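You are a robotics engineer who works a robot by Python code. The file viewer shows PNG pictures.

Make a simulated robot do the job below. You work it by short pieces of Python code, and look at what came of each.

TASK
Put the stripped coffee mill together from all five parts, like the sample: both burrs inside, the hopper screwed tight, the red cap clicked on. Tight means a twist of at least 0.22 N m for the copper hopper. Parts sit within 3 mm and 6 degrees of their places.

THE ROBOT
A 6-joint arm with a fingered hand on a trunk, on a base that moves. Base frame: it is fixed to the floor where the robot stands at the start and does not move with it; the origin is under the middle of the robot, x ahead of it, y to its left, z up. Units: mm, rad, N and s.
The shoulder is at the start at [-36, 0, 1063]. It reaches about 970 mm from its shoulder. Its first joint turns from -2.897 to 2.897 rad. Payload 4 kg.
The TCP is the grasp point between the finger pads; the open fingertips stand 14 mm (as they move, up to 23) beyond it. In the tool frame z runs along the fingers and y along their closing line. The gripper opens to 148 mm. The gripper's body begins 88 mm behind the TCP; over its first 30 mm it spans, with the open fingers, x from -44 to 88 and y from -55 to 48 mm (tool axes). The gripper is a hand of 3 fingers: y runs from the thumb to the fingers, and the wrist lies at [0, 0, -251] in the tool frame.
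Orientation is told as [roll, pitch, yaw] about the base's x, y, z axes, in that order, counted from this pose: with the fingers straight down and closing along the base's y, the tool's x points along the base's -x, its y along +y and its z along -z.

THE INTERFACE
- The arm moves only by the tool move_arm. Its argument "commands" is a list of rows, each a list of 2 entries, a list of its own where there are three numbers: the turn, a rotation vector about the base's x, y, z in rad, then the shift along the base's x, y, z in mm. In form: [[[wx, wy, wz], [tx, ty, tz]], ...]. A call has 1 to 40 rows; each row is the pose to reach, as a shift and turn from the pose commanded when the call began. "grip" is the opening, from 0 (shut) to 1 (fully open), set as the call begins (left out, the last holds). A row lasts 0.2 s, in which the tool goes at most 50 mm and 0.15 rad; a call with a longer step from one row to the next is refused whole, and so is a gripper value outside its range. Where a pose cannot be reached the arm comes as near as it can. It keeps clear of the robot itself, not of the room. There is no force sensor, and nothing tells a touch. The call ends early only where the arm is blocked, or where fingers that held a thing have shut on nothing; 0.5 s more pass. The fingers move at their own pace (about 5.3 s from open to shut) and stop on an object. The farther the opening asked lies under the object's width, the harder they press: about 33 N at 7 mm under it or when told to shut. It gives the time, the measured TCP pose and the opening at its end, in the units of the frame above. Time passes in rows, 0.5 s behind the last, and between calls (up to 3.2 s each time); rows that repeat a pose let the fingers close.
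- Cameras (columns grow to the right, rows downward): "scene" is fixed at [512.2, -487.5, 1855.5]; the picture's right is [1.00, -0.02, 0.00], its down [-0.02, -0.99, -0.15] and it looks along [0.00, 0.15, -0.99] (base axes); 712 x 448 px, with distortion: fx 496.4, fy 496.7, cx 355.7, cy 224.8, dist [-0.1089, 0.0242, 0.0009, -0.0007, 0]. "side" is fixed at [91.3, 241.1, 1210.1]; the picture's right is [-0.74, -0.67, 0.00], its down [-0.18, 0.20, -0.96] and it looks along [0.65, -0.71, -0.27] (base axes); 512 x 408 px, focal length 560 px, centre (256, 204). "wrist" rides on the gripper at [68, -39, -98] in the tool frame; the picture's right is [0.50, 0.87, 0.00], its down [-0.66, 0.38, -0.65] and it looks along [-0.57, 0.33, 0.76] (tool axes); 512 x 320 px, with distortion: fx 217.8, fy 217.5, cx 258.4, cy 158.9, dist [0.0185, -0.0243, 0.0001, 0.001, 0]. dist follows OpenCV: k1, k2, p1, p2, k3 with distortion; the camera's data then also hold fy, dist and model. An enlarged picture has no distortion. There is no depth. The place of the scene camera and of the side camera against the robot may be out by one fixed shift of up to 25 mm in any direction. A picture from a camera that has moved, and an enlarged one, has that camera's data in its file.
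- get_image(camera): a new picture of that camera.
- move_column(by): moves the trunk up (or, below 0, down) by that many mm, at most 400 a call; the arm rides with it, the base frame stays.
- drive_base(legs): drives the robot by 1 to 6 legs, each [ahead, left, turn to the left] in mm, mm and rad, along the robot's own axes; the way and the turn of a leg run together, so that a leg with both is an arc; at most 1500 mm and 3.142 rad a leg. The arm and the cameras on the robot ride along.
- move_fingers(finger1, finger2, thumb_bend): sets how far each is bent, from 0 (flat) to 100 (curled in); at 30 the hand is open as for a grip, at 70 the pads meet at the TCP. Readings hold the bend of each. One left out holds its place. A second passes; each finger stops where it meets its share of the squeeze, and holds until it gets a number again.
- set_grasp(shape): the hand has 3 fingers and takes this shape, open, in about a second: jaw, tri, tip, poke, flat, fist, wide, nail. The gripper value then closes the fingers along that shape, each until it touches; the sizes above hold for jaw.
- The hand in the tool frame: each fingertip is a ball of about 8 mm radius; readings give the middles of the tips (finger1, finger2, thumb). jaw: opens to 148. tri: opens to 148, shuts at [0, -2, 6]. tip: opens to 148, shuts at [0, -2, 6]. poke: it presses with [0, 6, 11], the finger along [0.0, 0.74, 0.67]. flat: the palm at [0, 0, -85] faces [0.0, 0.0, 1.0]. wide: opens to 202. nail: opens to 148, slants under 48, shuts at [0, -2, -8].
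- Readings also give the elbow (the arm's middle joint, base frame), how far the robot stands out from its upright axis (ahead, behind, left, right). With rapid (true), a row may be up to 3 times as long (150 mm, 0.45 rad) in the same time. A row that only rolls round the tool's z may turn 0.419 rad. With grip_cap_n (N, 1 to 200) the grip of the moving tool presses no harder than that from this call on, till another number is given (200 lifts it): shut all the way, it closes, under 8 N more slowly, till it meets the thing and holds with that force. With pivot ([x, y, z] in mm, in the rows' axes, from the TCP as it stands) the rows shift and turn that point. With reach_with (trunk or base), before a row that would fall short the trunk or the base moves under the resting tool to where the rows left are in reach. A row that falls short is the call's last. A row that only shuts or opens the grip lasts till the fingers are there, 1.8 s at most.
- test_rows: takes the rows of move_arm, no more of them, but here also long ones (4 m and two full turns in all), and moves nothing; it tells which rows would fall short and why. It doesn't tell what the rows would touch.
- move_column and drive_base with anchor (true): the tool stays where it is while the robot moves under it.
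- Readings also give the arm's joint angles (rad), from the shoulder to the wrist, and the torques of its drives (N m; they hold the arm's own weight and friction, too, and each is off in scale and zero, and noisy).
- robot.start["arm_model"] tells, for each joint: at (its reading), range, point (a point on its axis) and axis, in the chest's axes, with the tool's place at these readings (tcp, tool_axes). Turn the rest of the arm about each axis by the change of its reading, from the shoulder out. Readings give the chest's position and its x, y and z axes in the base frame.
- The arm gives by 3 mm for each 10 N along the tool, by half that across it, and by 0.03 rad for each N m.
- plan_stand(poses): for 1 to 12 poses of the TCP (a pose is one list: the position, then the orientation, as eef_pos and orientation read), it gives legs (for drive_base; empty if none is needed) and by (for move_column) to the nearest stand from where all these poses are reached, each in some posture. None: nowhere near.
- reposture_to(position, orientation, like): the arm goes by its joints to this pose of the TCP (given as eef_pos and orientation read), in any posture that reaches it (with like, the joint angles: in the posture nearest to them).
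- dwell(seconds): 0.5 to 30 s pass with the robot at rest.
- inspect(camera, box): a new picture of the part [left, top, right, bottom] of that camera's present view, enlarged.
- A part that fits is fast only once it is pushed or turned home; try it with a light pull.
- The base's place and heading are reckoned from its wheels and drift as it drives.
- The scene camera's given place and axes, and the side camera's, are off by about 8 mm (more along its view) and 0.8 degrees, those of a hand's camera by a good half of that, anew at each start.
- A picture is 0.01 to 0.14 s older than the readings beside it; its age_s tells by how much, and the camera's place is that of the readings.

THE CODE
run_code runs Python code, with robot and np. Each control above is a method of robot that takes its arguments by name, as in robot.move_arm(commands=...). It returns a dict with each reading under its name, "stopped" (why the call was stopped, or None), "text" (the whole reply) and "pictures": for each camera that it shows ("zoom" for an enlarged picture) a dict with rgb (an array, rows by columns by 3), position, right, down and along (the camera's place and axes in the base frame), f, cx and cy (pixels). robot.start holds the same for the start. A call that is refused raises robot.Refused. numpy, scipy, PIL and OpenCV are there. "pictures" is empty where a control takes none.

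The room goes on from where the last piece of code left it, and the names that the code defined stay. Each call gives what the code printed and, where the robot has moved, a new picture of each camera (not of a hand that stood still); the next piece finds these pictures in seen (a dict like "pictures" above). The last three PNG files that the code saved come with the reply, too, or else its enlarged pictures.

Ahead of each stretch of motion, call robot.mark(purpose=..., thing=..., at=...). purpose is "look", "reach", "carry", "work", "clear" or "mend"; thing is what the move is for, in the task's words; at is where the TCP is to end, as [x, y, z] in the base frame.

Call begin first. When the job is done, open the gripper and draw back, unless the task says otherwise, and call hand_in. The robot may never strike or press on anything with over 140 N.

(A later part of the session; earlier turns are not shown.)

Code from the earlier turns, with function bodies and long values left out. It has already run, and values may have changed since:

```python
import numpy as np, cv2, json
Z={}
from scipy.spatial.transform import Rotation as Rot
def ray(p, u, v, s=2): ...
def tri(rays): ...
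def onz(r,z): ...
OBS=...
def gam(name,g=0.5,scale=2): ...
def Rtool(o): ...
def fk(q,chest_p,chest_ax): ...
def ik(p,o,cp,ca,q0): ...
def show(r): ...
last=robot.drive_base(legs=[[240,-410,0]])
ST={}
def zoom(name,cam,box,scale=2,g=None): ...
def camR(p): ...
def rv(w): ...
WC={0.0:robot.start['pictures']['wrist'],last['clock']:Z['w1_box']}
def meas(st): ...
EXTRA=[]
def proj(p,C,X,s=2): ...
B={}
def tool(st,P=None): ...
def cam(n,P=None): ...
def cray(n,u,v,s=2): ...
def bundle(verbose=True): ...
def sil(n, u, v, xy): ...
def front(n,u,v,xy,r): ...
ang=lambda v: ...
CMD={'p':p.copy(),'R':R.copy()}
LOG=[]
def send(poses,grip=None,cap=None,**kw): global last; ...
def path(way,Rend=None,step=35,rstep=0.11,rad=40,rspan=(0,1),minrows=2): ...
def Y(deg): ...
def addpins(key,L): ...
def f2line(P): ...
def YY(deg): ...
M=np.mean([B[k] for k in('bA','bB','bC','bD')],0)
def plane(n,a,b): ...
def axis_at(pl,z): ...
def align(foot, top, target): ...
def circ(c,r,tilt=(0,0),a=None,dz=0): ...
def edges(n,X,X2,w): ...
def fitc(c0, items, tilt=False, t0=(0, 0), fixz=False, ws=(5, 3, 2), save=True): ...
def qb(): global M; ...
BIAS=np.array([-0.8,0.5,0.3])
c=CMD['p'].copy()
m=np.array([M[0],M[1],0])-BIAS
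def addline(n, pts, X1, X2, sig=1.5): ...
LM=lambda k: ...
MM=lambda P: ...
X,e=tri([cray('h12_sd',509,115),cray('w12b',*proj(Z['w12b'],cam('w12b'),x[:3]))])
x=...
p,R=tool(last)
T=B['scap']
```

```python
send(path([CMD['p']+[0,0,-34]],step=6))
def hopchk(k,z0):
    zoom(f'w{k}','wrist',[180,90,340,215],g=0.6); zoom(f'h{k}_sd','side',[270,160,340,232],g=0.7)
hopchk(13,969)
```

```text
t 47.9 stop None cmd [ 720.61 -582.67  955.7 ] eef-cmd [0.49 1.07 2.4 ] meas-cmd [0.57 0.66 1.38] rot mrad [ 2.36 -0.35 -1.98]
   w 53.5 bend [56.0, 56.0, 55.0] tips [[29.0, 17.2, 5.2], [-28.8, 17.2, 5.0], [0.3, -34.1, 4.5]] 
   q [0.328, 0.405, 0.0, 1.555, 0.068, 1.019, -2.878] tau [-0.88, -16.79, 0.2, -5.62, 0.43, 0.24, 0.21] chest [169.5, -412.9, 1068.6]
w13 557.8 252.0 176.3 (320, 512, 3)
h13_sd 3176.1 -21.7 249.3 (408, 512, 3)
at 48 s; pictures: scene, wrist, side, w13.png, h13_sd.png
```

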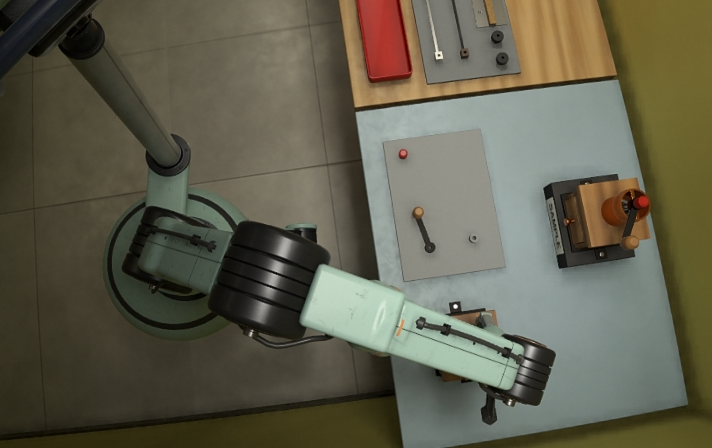

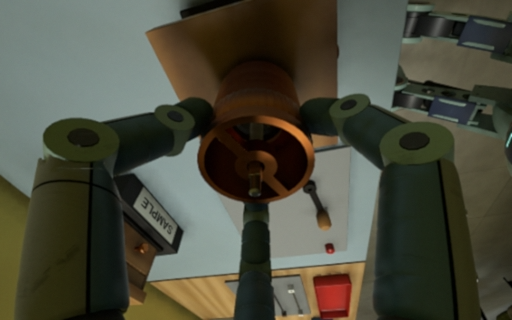

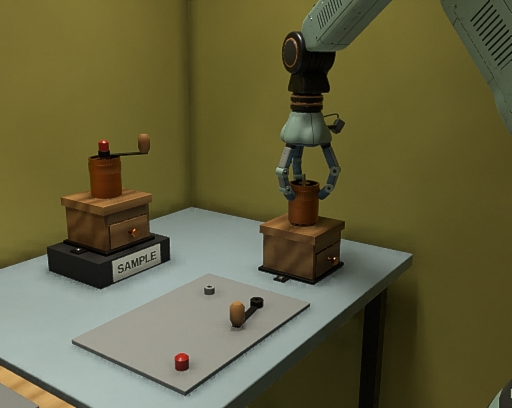

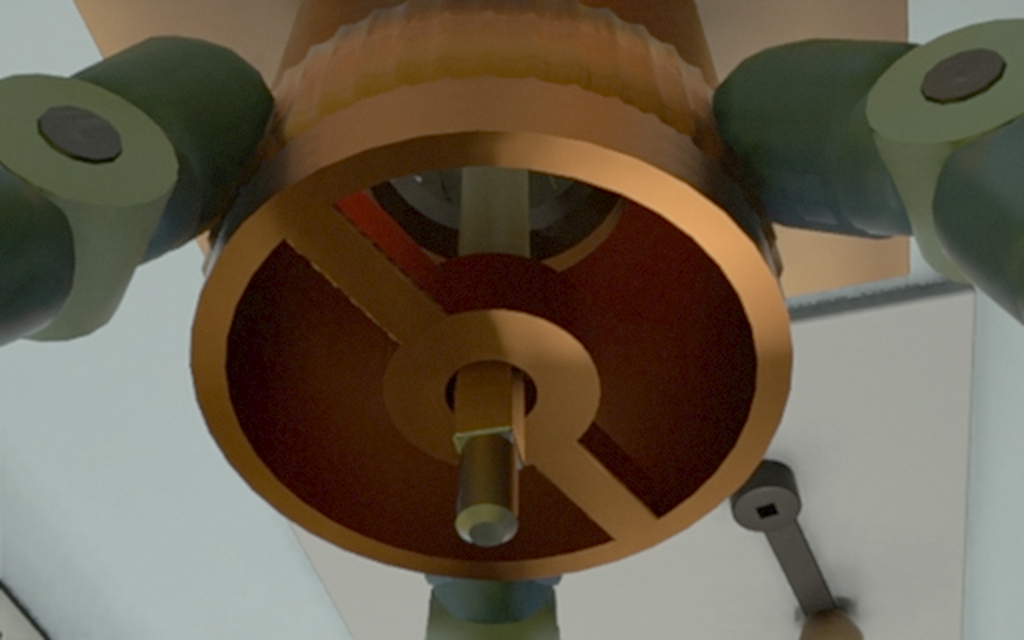

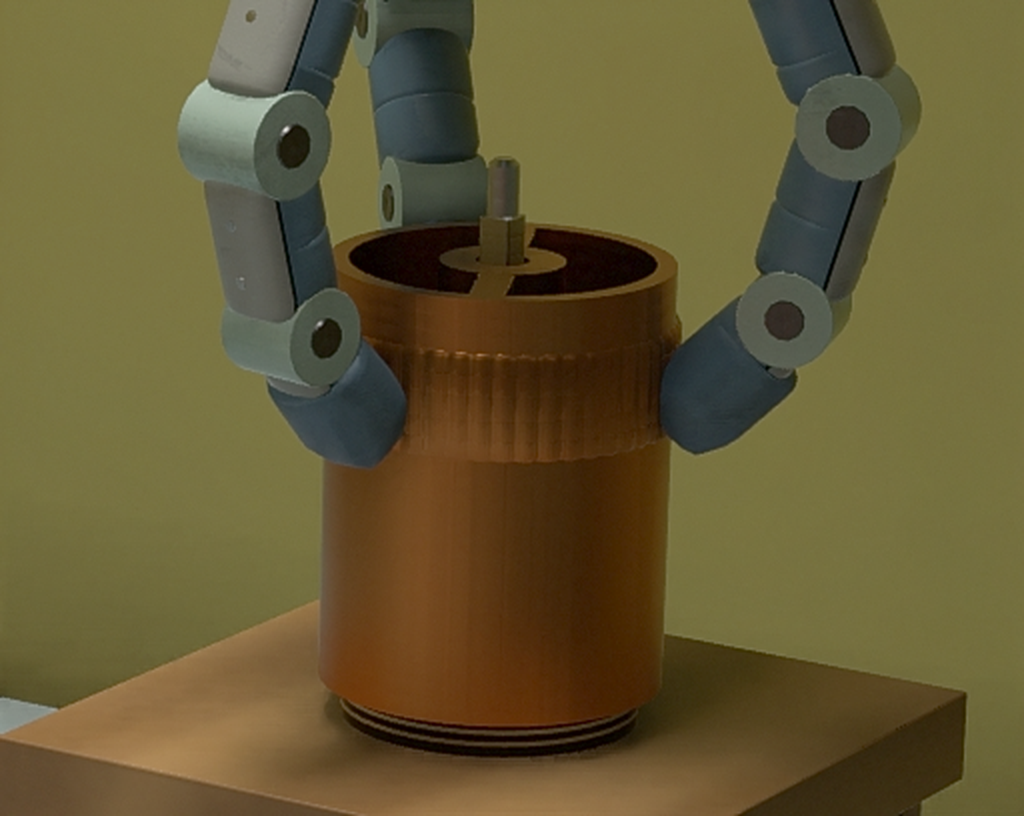

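```python
def hoptop(k,z0):
    n=f'h{k}_sd'
    best=[]
    a=np.radians(np.arange(100,155,3.)); C=cam(n)
    e,nn,ok=edges(n,circ([M[0],M[1],z0],25.6,a=a),circ([M[0],M[1],z0],25.6,a=a+.01),7)
    z=[front(n,2*u,2*v,M,25.6) for u,v in e[ok]]
    return np.median(z)
print('top',hoptop(13,970))
ECC=np.array([-0.4,0.6,0])
AX=(CMD['p']+CMD['R']@ECC)[:2]+[0.4,0.4]
def screw(deg,dz,rs=0.25):
    n=max(2,int(np.ceil(np.radians(abs(deg))/rs))); P=[]
    for i in range(1,n+1):
        R=rv([0,0,-np.radians(deg)*i/n])@CMD['R']; P.append((np.r_[AX,CMD['p'][2]+dz*i/n]-R@ECC,R))
    return send(P)
robot.mark(purpose='work',thing='copper hopper',at=[M[0],M[1],952])
try: screw(160,-1.6)
except robot.Refused as e: print(e); screw(160,-1.6,0.145)
hopchk(14,968);print('top',hoptop(14,968.5))
```

```text
top 969.7984685466402
t 50.7 stop None cmd [ 720.3  -581.05  954.1 ] eef-cmd [-1.1   0.45  1.7 ] meas-cmd [-1.33  0.87  0.74] rot mrad [-3.66  1.18 -4.92]
   w 53.5 bend [56.0, 56.0, 56.0] tips [[28.0, 17.7, 4.8], [-29.6, 18.1, 5.2], [0.1, -33.6, 4.9]] 
   q [0.323, 0.4, 0.0, 1.566, 0.058, 1.011, -0.072] tau [-0.58, -17.31, 0.32, -5.17, 0.53, 0.36, 0.23] chest [169.5, -412.9, 1068.6]
w14 557.8 252.0 176.3 (320, 512, 3)
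h14_sd 3176.1 -21.7 249.3 (408, 512, 3)
top 968.9036441904434
at 51 s; pictures: scene, wrist, side, w14.png, h14_sd.png
```

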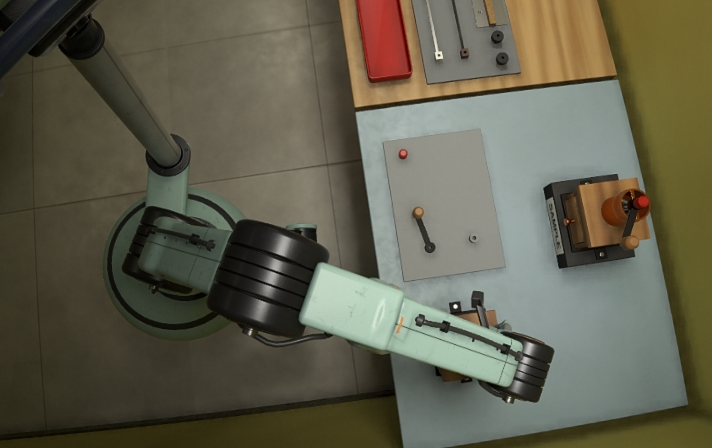

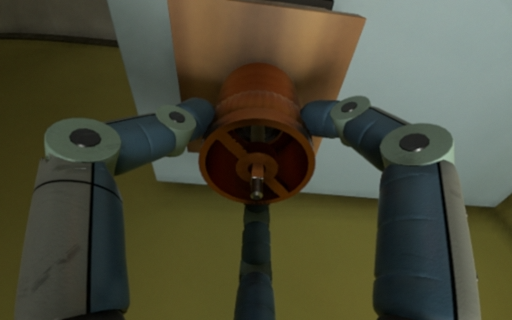

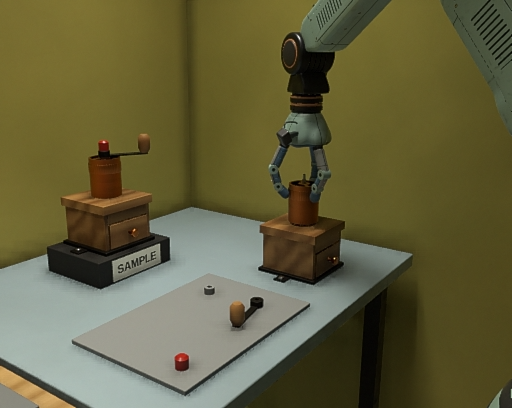

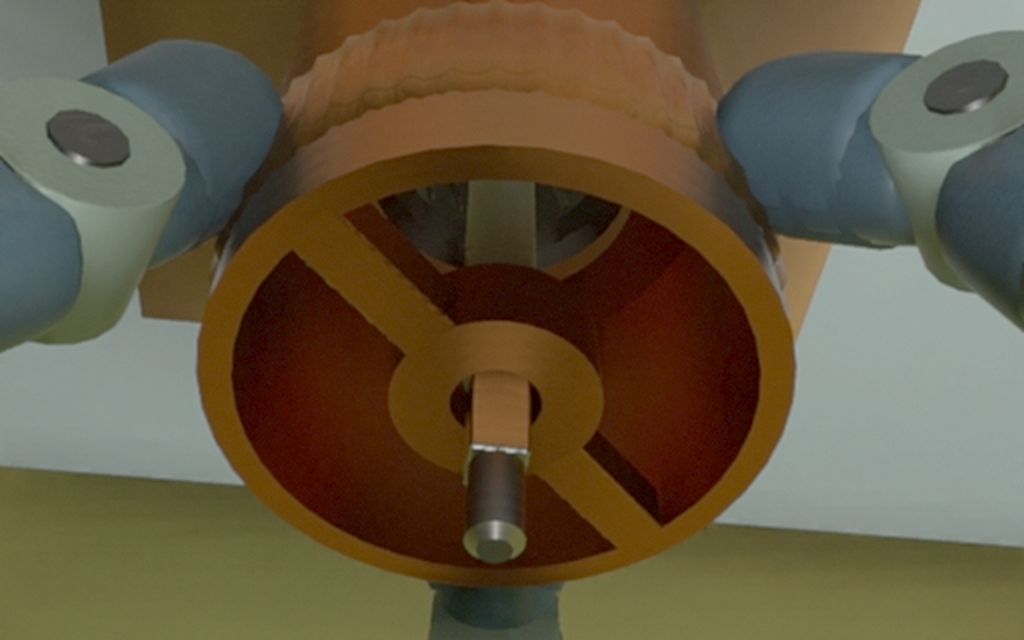

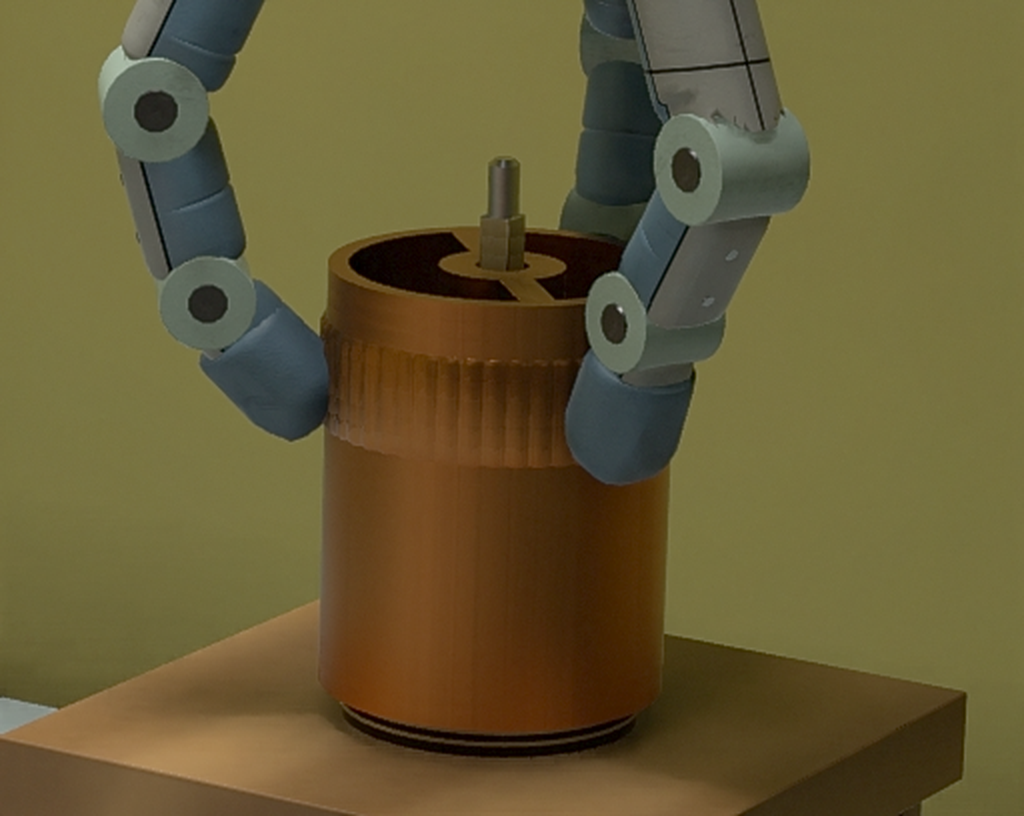

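```python
AX=AX+[0,0.3]
screw(168,-1.2)
hopchk(15,968);print('top',hoptop(15,967.5))
```

```text
t 53.5 stop None cmd [ 721.33 -581.74  952.9 ] eef-cmd [-0.73 -0.16  3.2 ] meas-cmd [-0.38 -0.79  2.34] rot mrad [-1.52 -0.25 -2.65]
   w 53.9 bend [56.0, 56.0, 56.0] tips [[28.9, 17.6, 4.8], [-28.6, 18.4, 5.3], [0.1, -33.6, 4.9]] 
   q [0.326, 0.407, 0.0, 1.557, 0.063, 1.014, 2.852] tau [0.34, -15.15, 0.28, -4.0, -0.03, 0.9, 0.16] chest [169.6, -412.7, 1068.6]
w15 557.8 252.0 176.3 (320, 512, 3)
h15_sd 3176.1 -21.7 249.3 (408, 512, 3)
top 968.0350452451543
at 53 s; pictures: scene, wrist, side, w15.png, h15_sd.png
```

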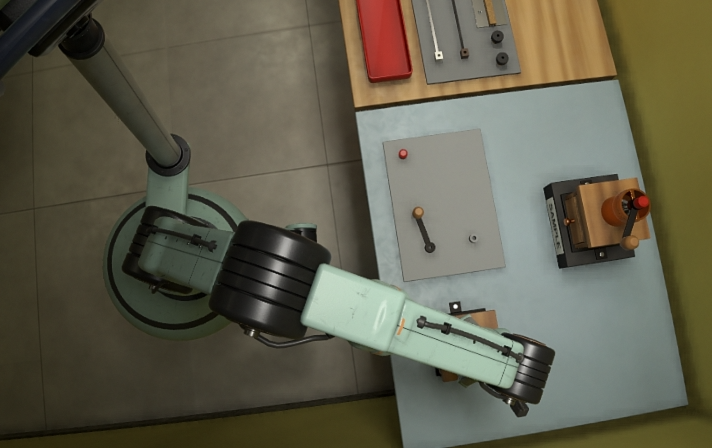

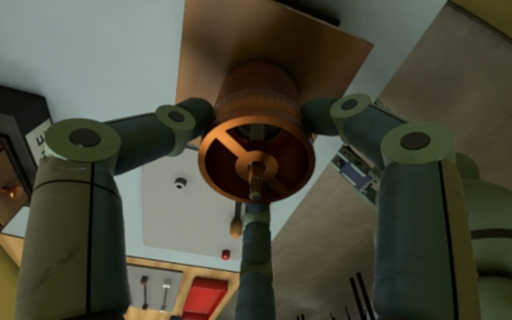

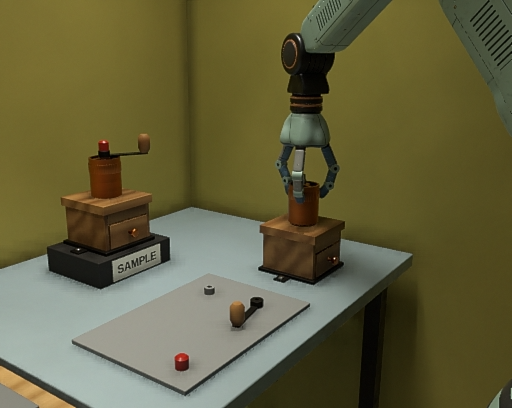

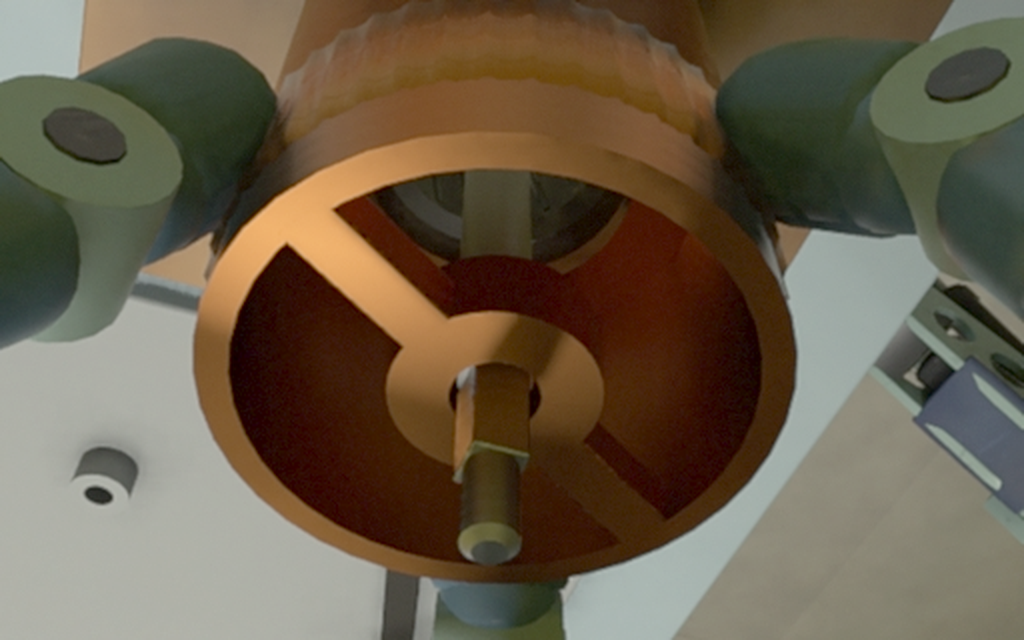

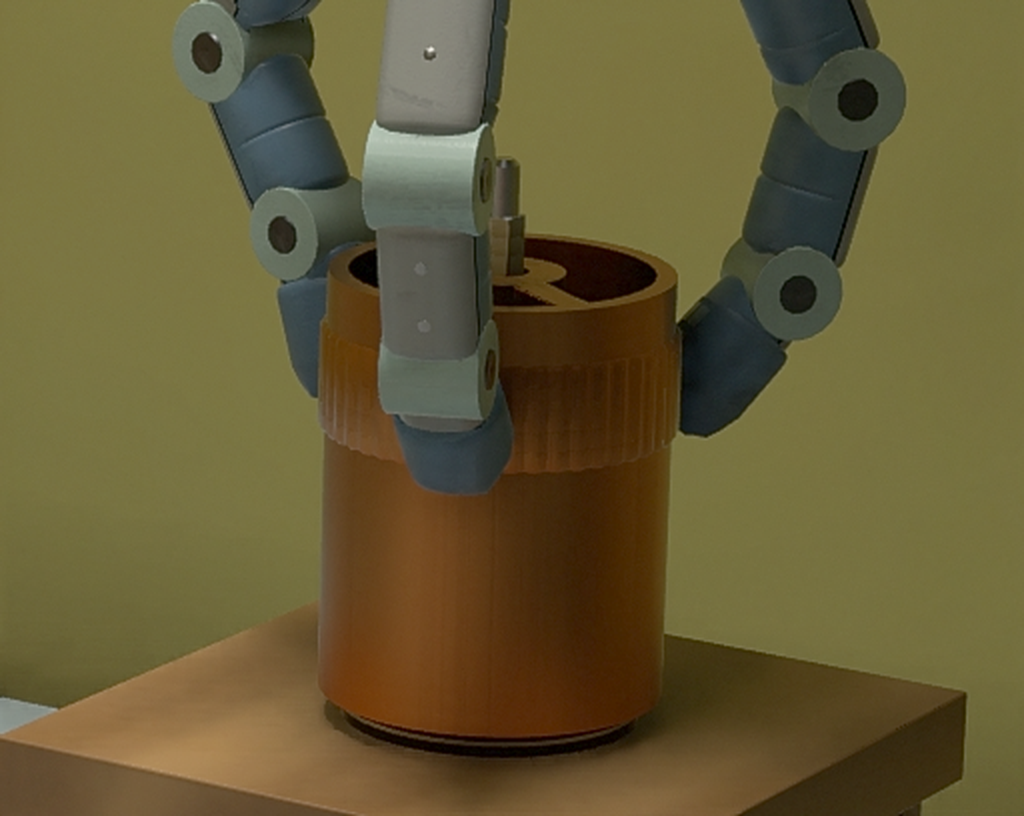

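```python
def send(poses,grip=None,cap=None,**kw):
    global last
    rows=[];prev=np.zeros(3)
    for p,R in poses:
        w=Rot.from_matrix(R@CMD['R'].T).as_rotvec();n=np.linalg.norm(w)
        if n>1e-6:
            w2=w*(n-2*np.pi)/n
            if np.linalg.norm(w2-prev)<np.linalg.norm(w-prev): w=w2
        prev=w;rows.append([w.tolist(),(np.array(p)-CMD['p']).tolist()])
    if grip is not None: kw['grip']=float(grip)
    if cap is not None: kw['grip_cap_n']=cap
    r=robot.move_arm(commands=rows,**kw); last=r
    CMD['p']=np.array(poses[-1][0],float); CMD['R']=poses[-1][1]
    WC[r['clock']]=r['pictures']['wrist'] if 'wrist' in r['pictures'] else robot.get_image(camera='wrist')['pictures']['wrist']
    pm,Rm=meas(r); LOG.append((r['clock'],CMD['p'].copy(),CMD['R'].copy(),r))
    print('t',r['clock'],'stop',r['stopped'],'cmd',CMD['p'],'eef-cmd',np.array(r['eef_pos'])-CMD['p'],'meas-cmd',pm-CMD['p'],'rot mrad',1000*Rot.from_matrix(Rm@CMD['R'].T).as_rotvec())
    print('   w',r['width'],'bend',r['bend'],'tips',r['fingertips'],'\n   q',r['joint angles'],'tau',r['joint torques'])
    return r
def rewind(deg,z):
    n=int(np.ceil(np.radians(deg)/0.38)); c=CMD['p'].copy(); e=np.r_[AX,z]
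    send([(c,CMD['R'])]+[(c+(e-c)*i/n,rv([0,0,np.radians(deg)*i/n])@CMD['R']) for i in range(1,n+1)],grip=70/148)
    assert last['stopped'] is None
    send([(CMD['p'],CMD['R'])],grip=0,cap=12)
ECC=np.zeros(3); AX=M[:2]-np.array([-0.5,0.3])
rewind(328,955.3)
screw(200,-1.5)
hopchk(16,968);print('top',hoptop(16,967))
```

```text
t 58.0 stop None cmd [ 720.34 -582.49  955.3 ] eef-cmd [ 0.06  1.19 -0.5 ] meas-cmd [-0.71  1.07 -0.78] rot mrad [-0.51 -0.71  0.04]
   w 69.5 bend [51.0, 51.0, 51.0] tips [[37.3, 22.8, 6.1], [-37.3, 21.0, 6.6], [0.2, -43.6, 5.6]] 
   q [0.326, 0.403, 0.0, 1.564, 0.066, 1.011, -2.878] tau [0.69, -19.14, 0.17, -6.49, 0.0, 0.06, 0.21]
t 59.1 stop None cmd [ 720.34 -582.49  955.3 ] eef-cmd [ 0.46  0.79 -0.9 ] meas-cmd [-0.32  0.68 -1.16] rot mrad [-0.83 -0.9  -1.29]
   w 50.6 bend [56.0, 56.0, 57.0] tips [[29.2, 16.2, 6.0], [-29.0, 17.4, 5.8], [0.0, -33.9, 5.7]] 
   q [0.328, 0.405, 0.0, 1.562, 0.065, 1.009, -2.876] tau [0.52, -18.46, 0.22, -6.46, 0.1, 0.24, 0.16]
t 62.4 stop None cmd [ 720.34 -582.49  953.8 ] eef-cmd [-0.04  0.19  0.3 ] meas-cmd [ 0.41  0.39 -0.08] rot mrad [-0.52 -0.82  1.68]
   w 51.8 bend [56.0, 56.0, 56.0] tips [[29.2, 16.2, 6.0], [-29.0, 17.4, 5.8], [0.0, -33.9, 5.7]] 
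   q [0.328, 0.407, 0.0, 1.564, 0.066, 1.007, 0.609] tau [1.16, -19.49, 0.35, -7.51, 0.13, 0.34, 0.22]
w16 557.8 252.0 176.3 (320, 512, 3)
h16_sd 3176.1 -21.7 249.3 (408, 512, 3)
top 966.7810301696386
at 62 s; pictures: scene, wrist, side, w16.png, h16_sd.png
```

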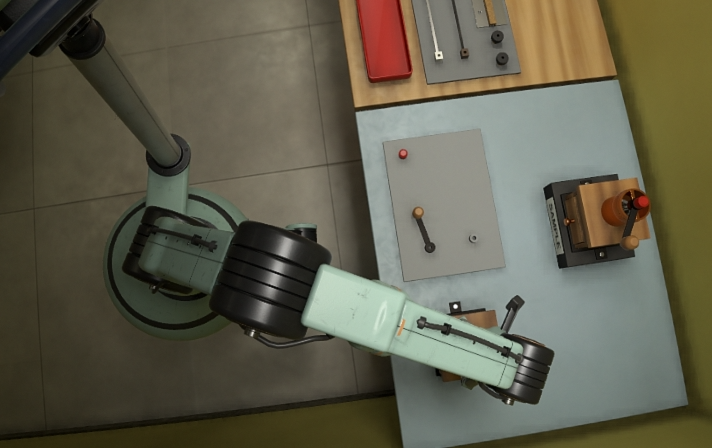

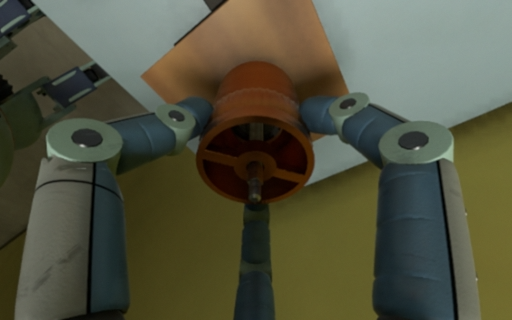

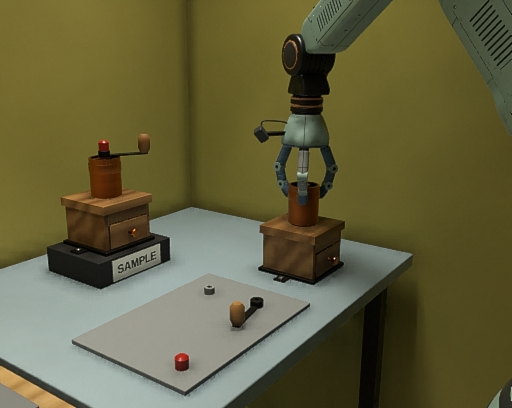

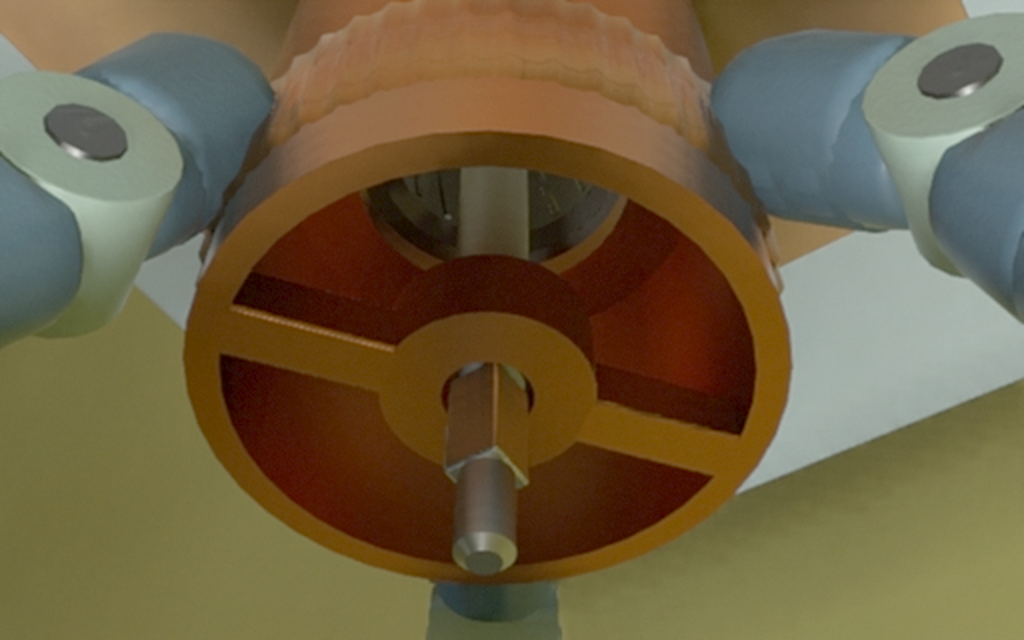

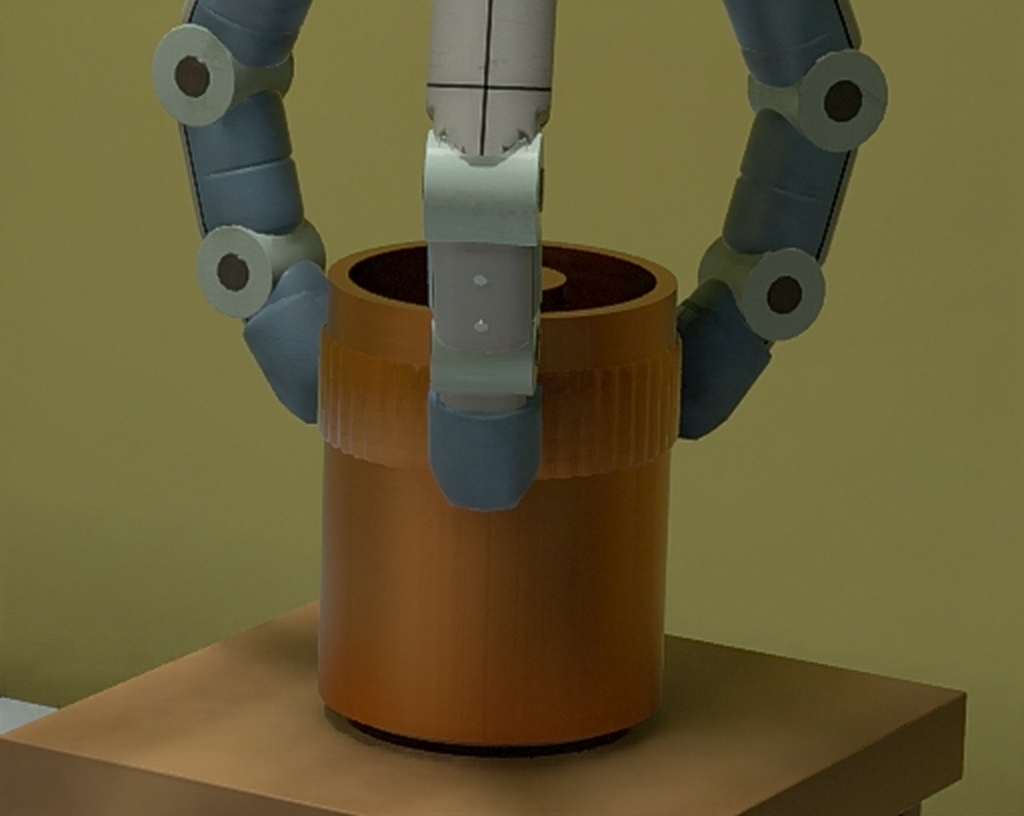

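```python
screw(130,-0.9)
hopchk(17,966);print('top',hoptop(17,966))
```

```text
t 64.9 stop None cmd [ 720.34 -582.49  952.9 ] eef-cmd [-0.74 -0.21 -0.2 ] meas-cmd [-0.29 -0.29 -0.32] rot mrad [-0.8  -0.35 -2.28]
   w 51.8 bend [56.0, 56.0, 56.0] tips [[29.2, 16.2, 6.0], [-29.0, 17.4, 5.8], [0.0, -33.9, 5.7]] 
   q [0.326, 0.407, 0.0, 1.564, 0.066, 1.005, 2.883] tau [-0.27, -20.3, 0.23, -7.82, 0.38, 0.13, 0.16]
w17 557.8 252.0 176.3 (320, 512, 3)
h17_sd 3176.1 -21.7 249.3 (408, 512, 3)
top 966.1013168435684
at 65 s; pictures: scene, wrist, side, w17.png, h17_sd.png
```

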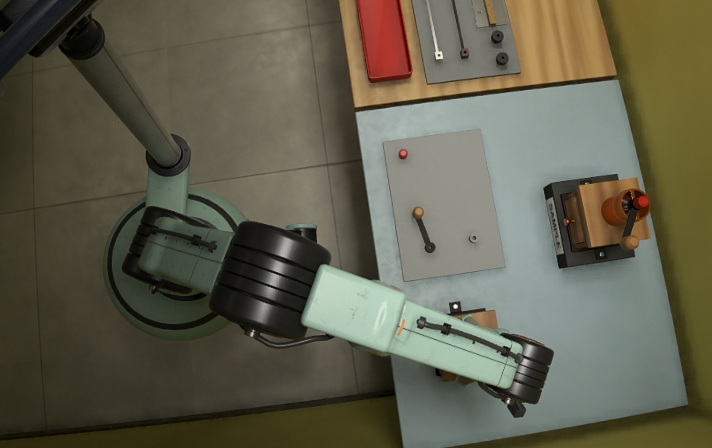

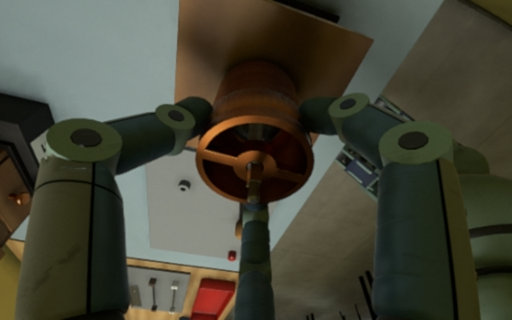

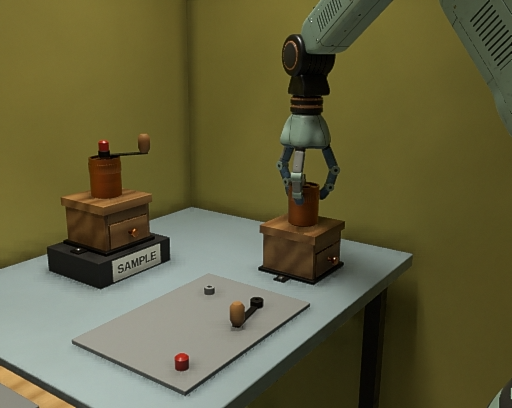

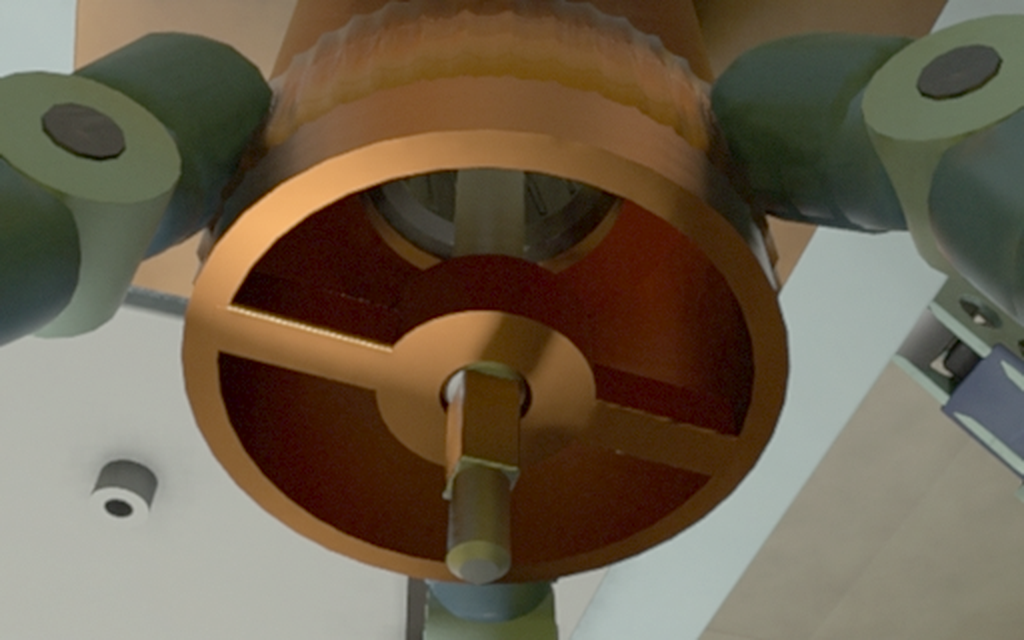

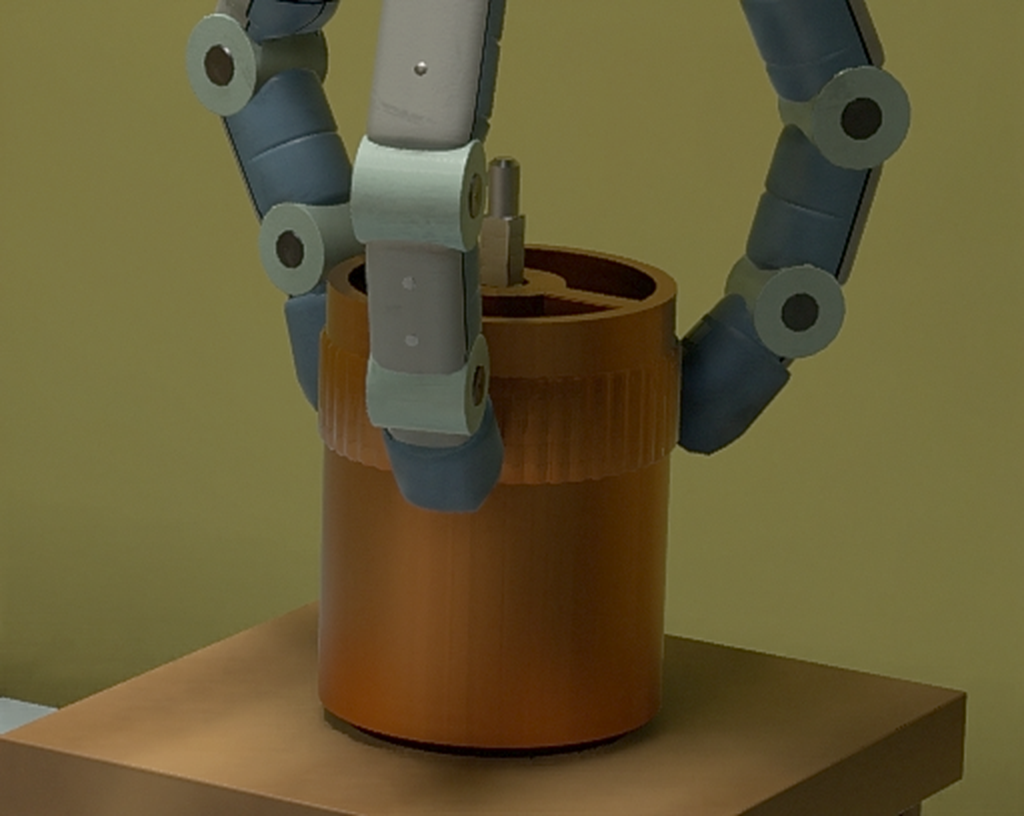

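```python
rewind(330,953.3)
tot=0
for d in (80,35,35,35,30,30,30,25,25):
    screw(d,-d/360*2.3,0.22); tot+=d
    tq=last['joint torques'][6]-0.18; print('total',tot,'torque',tq)
    if abs(tq)>0.12 or last['stopped']: break
hopchk(18,965);print('top',hoptop(18,965.3))
```

```text
t 69.5 stop None cmd [ 720.34 -582.49  953.3 ] eef-cmd [-0.54  0.39 -0.1 ] meas-cmd [-0.16  0.06 -0.48] rot mrad [ 3.29 -2.3   0.98]
   w 69.5 bend [51.0, 51.0, 51.0] tips [[37.5, 22.2, 5.7], [-37.2, 21.2, 6.4], [-0.1, -43.6, 6.1]] 
   q [0.33, 0.405, 0.0, 1.566, 0.073, 1.005, -2.887] tau [0.91, -19.06, 0.13, -6.45, -0.04, -0.03, 0.19]
t 70.9 stop None cmd [ 720.34 -582.49  953.3 ] eef-cmd [0.36 1.79 0.5 ] meas-cmd [ 0.26  0.92 -0.33] rot mrad [ 2.69 -4.42 -2.12]
   w 52.4 bend [56.0, 56.0, 56.0] tips [[29.3, 17.1, 5.5], [-28.6, 17.1, 6.2], [-0.3, -33.5, 5.6]] 
   q [0.328, 0.405, 0.0, 1.566, 0.073, 1.004, -2.882] tau [0.82, -19.04, 0.22, -6.94, 0.02, 0.07, 0.15]
t 73.2 stop None cmd [ 720.34 -582.49  952.79] eef-cmd [0.66 1.69 0.91] meas-cmd [-0.17  0.9   0.64] rot mrad [-3.99 -4.69  3.02]
   w 52.4 bend [56.0, 56.0, 56.0] tips [[29.3, 17.1, 5.5], [-28.6, 17.1, 6.2], [-0.3, -33.5, 5.6]] 
   q [0.325, 0.403, 0.0, 1.569, 0.063, 0.998, -1.482] tau [1.89, -21.78, 0.34, -7.69, -0.15, 0.55, 0.15]
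total 80 torque -0.03
t 74.2 stop None cmd [ 720.34 -582.49  952.57] eef-cmd [0.76 1.39 0.93] meas-cmd [0.83 1.03 0.02] rot mrad [-1.45 -3.78 -2.18]
   w 52.4 bend [56.0, 56.0, 56.0] tips [[29.3, 17.1, 5.5], [-28.6, 17.1, 6.2], [-0.3, -33.5, 5.6]] 
   q [0.328, 0.403, 0.0, 1.569, 0.068, 1.0, -0.869] tau [1.59, -21.14, 0.38, -7.79, -0.03, 0.7, 0.12]
total 115 torque -0.06
t 75.7 stop None cmd [ 720.34 -582.49  952.34] eef-cmd [0.86 1.29 1.06] meas-cmd [ 0.47  1.4  -0.12] rot mrad [-5.83 -2.19  2.38]
   w 52.3 bend [56.0, 56.0, 56.0] tips [[29.3, 17.1, 5.5], [-28.6, 17.1, 6.2], [-0.3, -33.5, 5.6]] 
   q [0.325, 0.405, 0.0, 1.567, 0.059, 1.0, -0.257] tau [0.05, -21.95, 0.13, -7.49, 0.18, 0.74, 0.23]
total 150 torque 0.05000000000000002
t 76.8 stop None cmd [ 720.34 -582.49  952.12] eef-cmd [ 0.66 -0.31  0.68] meas-cmd [ 0.58  0.32 -0.13] rot mrad [-2.87 -1.36 -5.24]
   w 52.1 bend [56.0, 56.0, 56.0] tips [[29.3, 17.1, 5.5], [-28.6, 17.1, 6.2], [-0.3, -33.5, 5.6]] 
   q [0.326, 0.405, 0.0, 1.567, 0.063, 1.002, 0.36] tau [0.15, -21.41, 0.1, -7.43, 0.3, 0.91, 0.22]
total 185 torque 0.04000000000000001
t 77.7 stop None cmd [ 720.34 -582.49  951.93] eef-cmd [ 0.56 -0.61  0.67] meas-cmd [0.41 0.08 0.3 ] rot mrad [3.2  1.75 1.89]
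   w 52.1 bend [56.0, 56.0, 56.0] tips [[29.3, 17.1, 5.5], [-28.6, 17.1, 6.2], [-0.3, -33.5, 5.6]] 
   q [0.33, 0.41, 0.0, 1.56, 0.068, 1.011, 0.871] tau [0.57, -22.08, 0.31, -8.34, 0.25, 0.32, 0.2]
total 215 torque 0.020000000000000018
t 78.6 stop None cmd [ 720.34 -582.49  951.73] eef-cmd [ 0.16 -0.51  0.77] meas-cmd [ 0.02 -0.32 -0.2 ] rot mrad [-0.28  2.71 -1.95]
   w 51.8 bend [56.0, 56.0, 56.0] tips [[29.3, 17.1, 5.5], [-28.6, 17.1, 6.2], [-0.3, -33.5, 5.6]] 
   q [0.326, 0.408, 0.0, 1.562, 0.065, 1.009, 1.401] tau [-0.08, -22.04, 0.24, -8.61, 0.51, 0.14, 0.16]
total 245 torque -0.01999999999999999
t 79.6 stop None cmd [ 720.34 -582.49  951.54] eef-cmd [-1.24  1.29  0.76] meas-cmd [-1.21  0.43 -0.43] rot mrad [0.8  5.2  6.76]
   w 52.1 bend [56.0, 56.0, 55.0] tips [[30.4, 15.4, 6.5], [-28.6, 17.1, 6.2], [-0.3, -33.5, 5.6]] 
   q [0.326, 0.41, 0.0, 1.56, 0.065, 1.014, 1.915] tau [1.01, -22.5, 0.17, -9.35, 0.29, -0.46, 0.4]
total 275 torque 0.22000000000000003
w18 557.8 252.0 176.3 (320, 512, 3)
h18_sd 3176.1 -21.7 249.3 (408, 512, 3)
top 964.6776406833621
at 80 s; pictures: scene, wrist, side, w18.png, h18_sd.png
```

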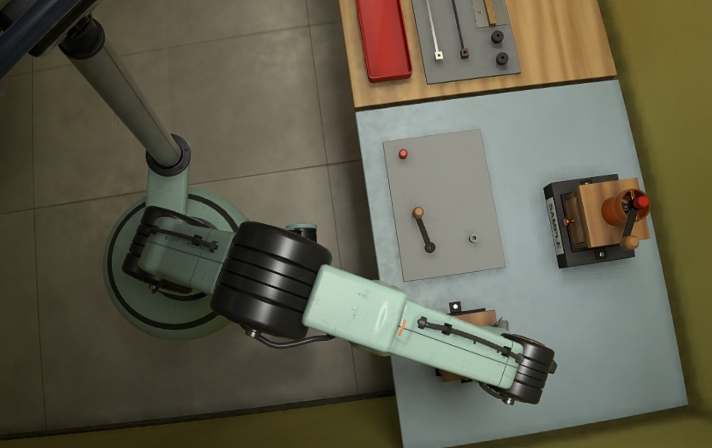

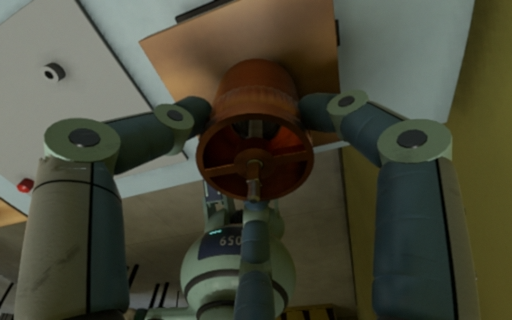

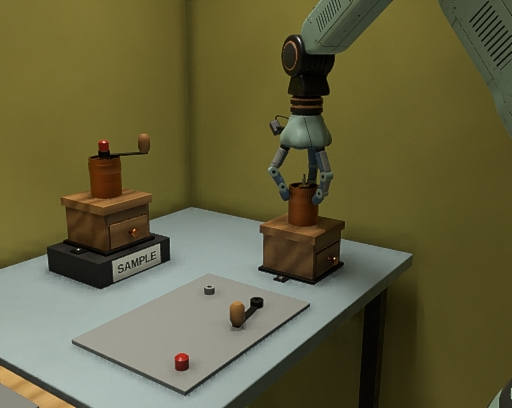

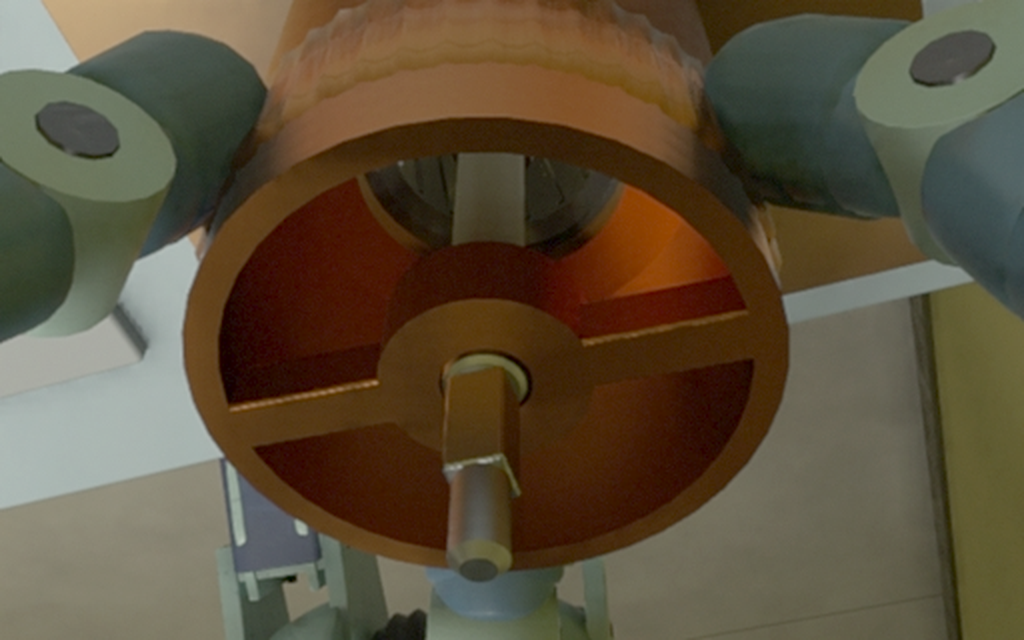

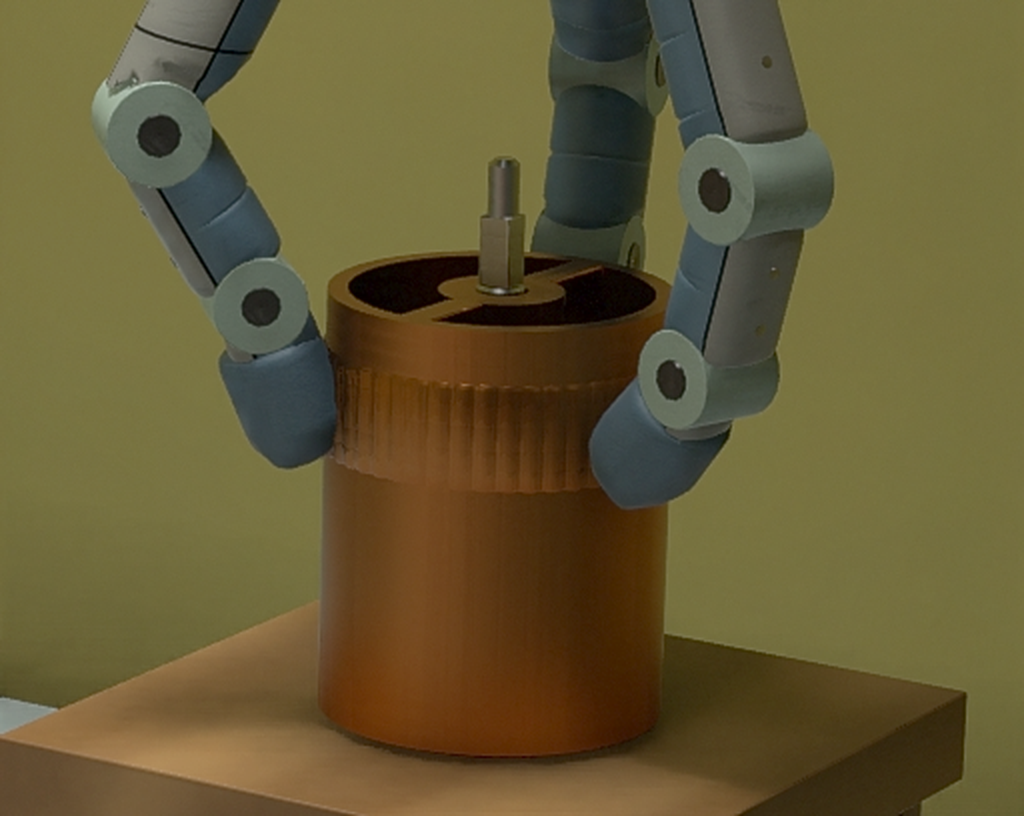

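```python
screw(9,0,0.08)
print('torque',last['joint torques'][6]-0.18)
hopchk(19,965);print('top',hoptop(19,964.7))
```

```text
t 80.5 stop None cmd [ 720.34 -582.49  951.54] eef-cmd [-1.94  1.39  0.76] meas-cmd [-1.09  0.76  0.7 ] rot mrad [ 1.7   2.38 11.38]
   w 52.0 bend [56.0, 57.0, 56.0] tips [[31.1, 15.2, 6.1], [-28.9, 16.1, 5.2], [-0.3, -33.5, 5.6]] 
   q [0.328, 0.407, 0.0, 1.564, 0.066, 1.009, 2.065] tau [1.57, -22.26, 0.19, -9.1, 0.21, -0.47, 0.55]
torque 0.37000000000000005
w19 557.8 252.0 176.3 (320, 512, 3)
h19_sd 3176.1 -21.7 249.3 (408, 512, 3)
top 964.6664321304214
at 80 s; pictures: scene, wrist, side, w19.png, h19_sd.png
```

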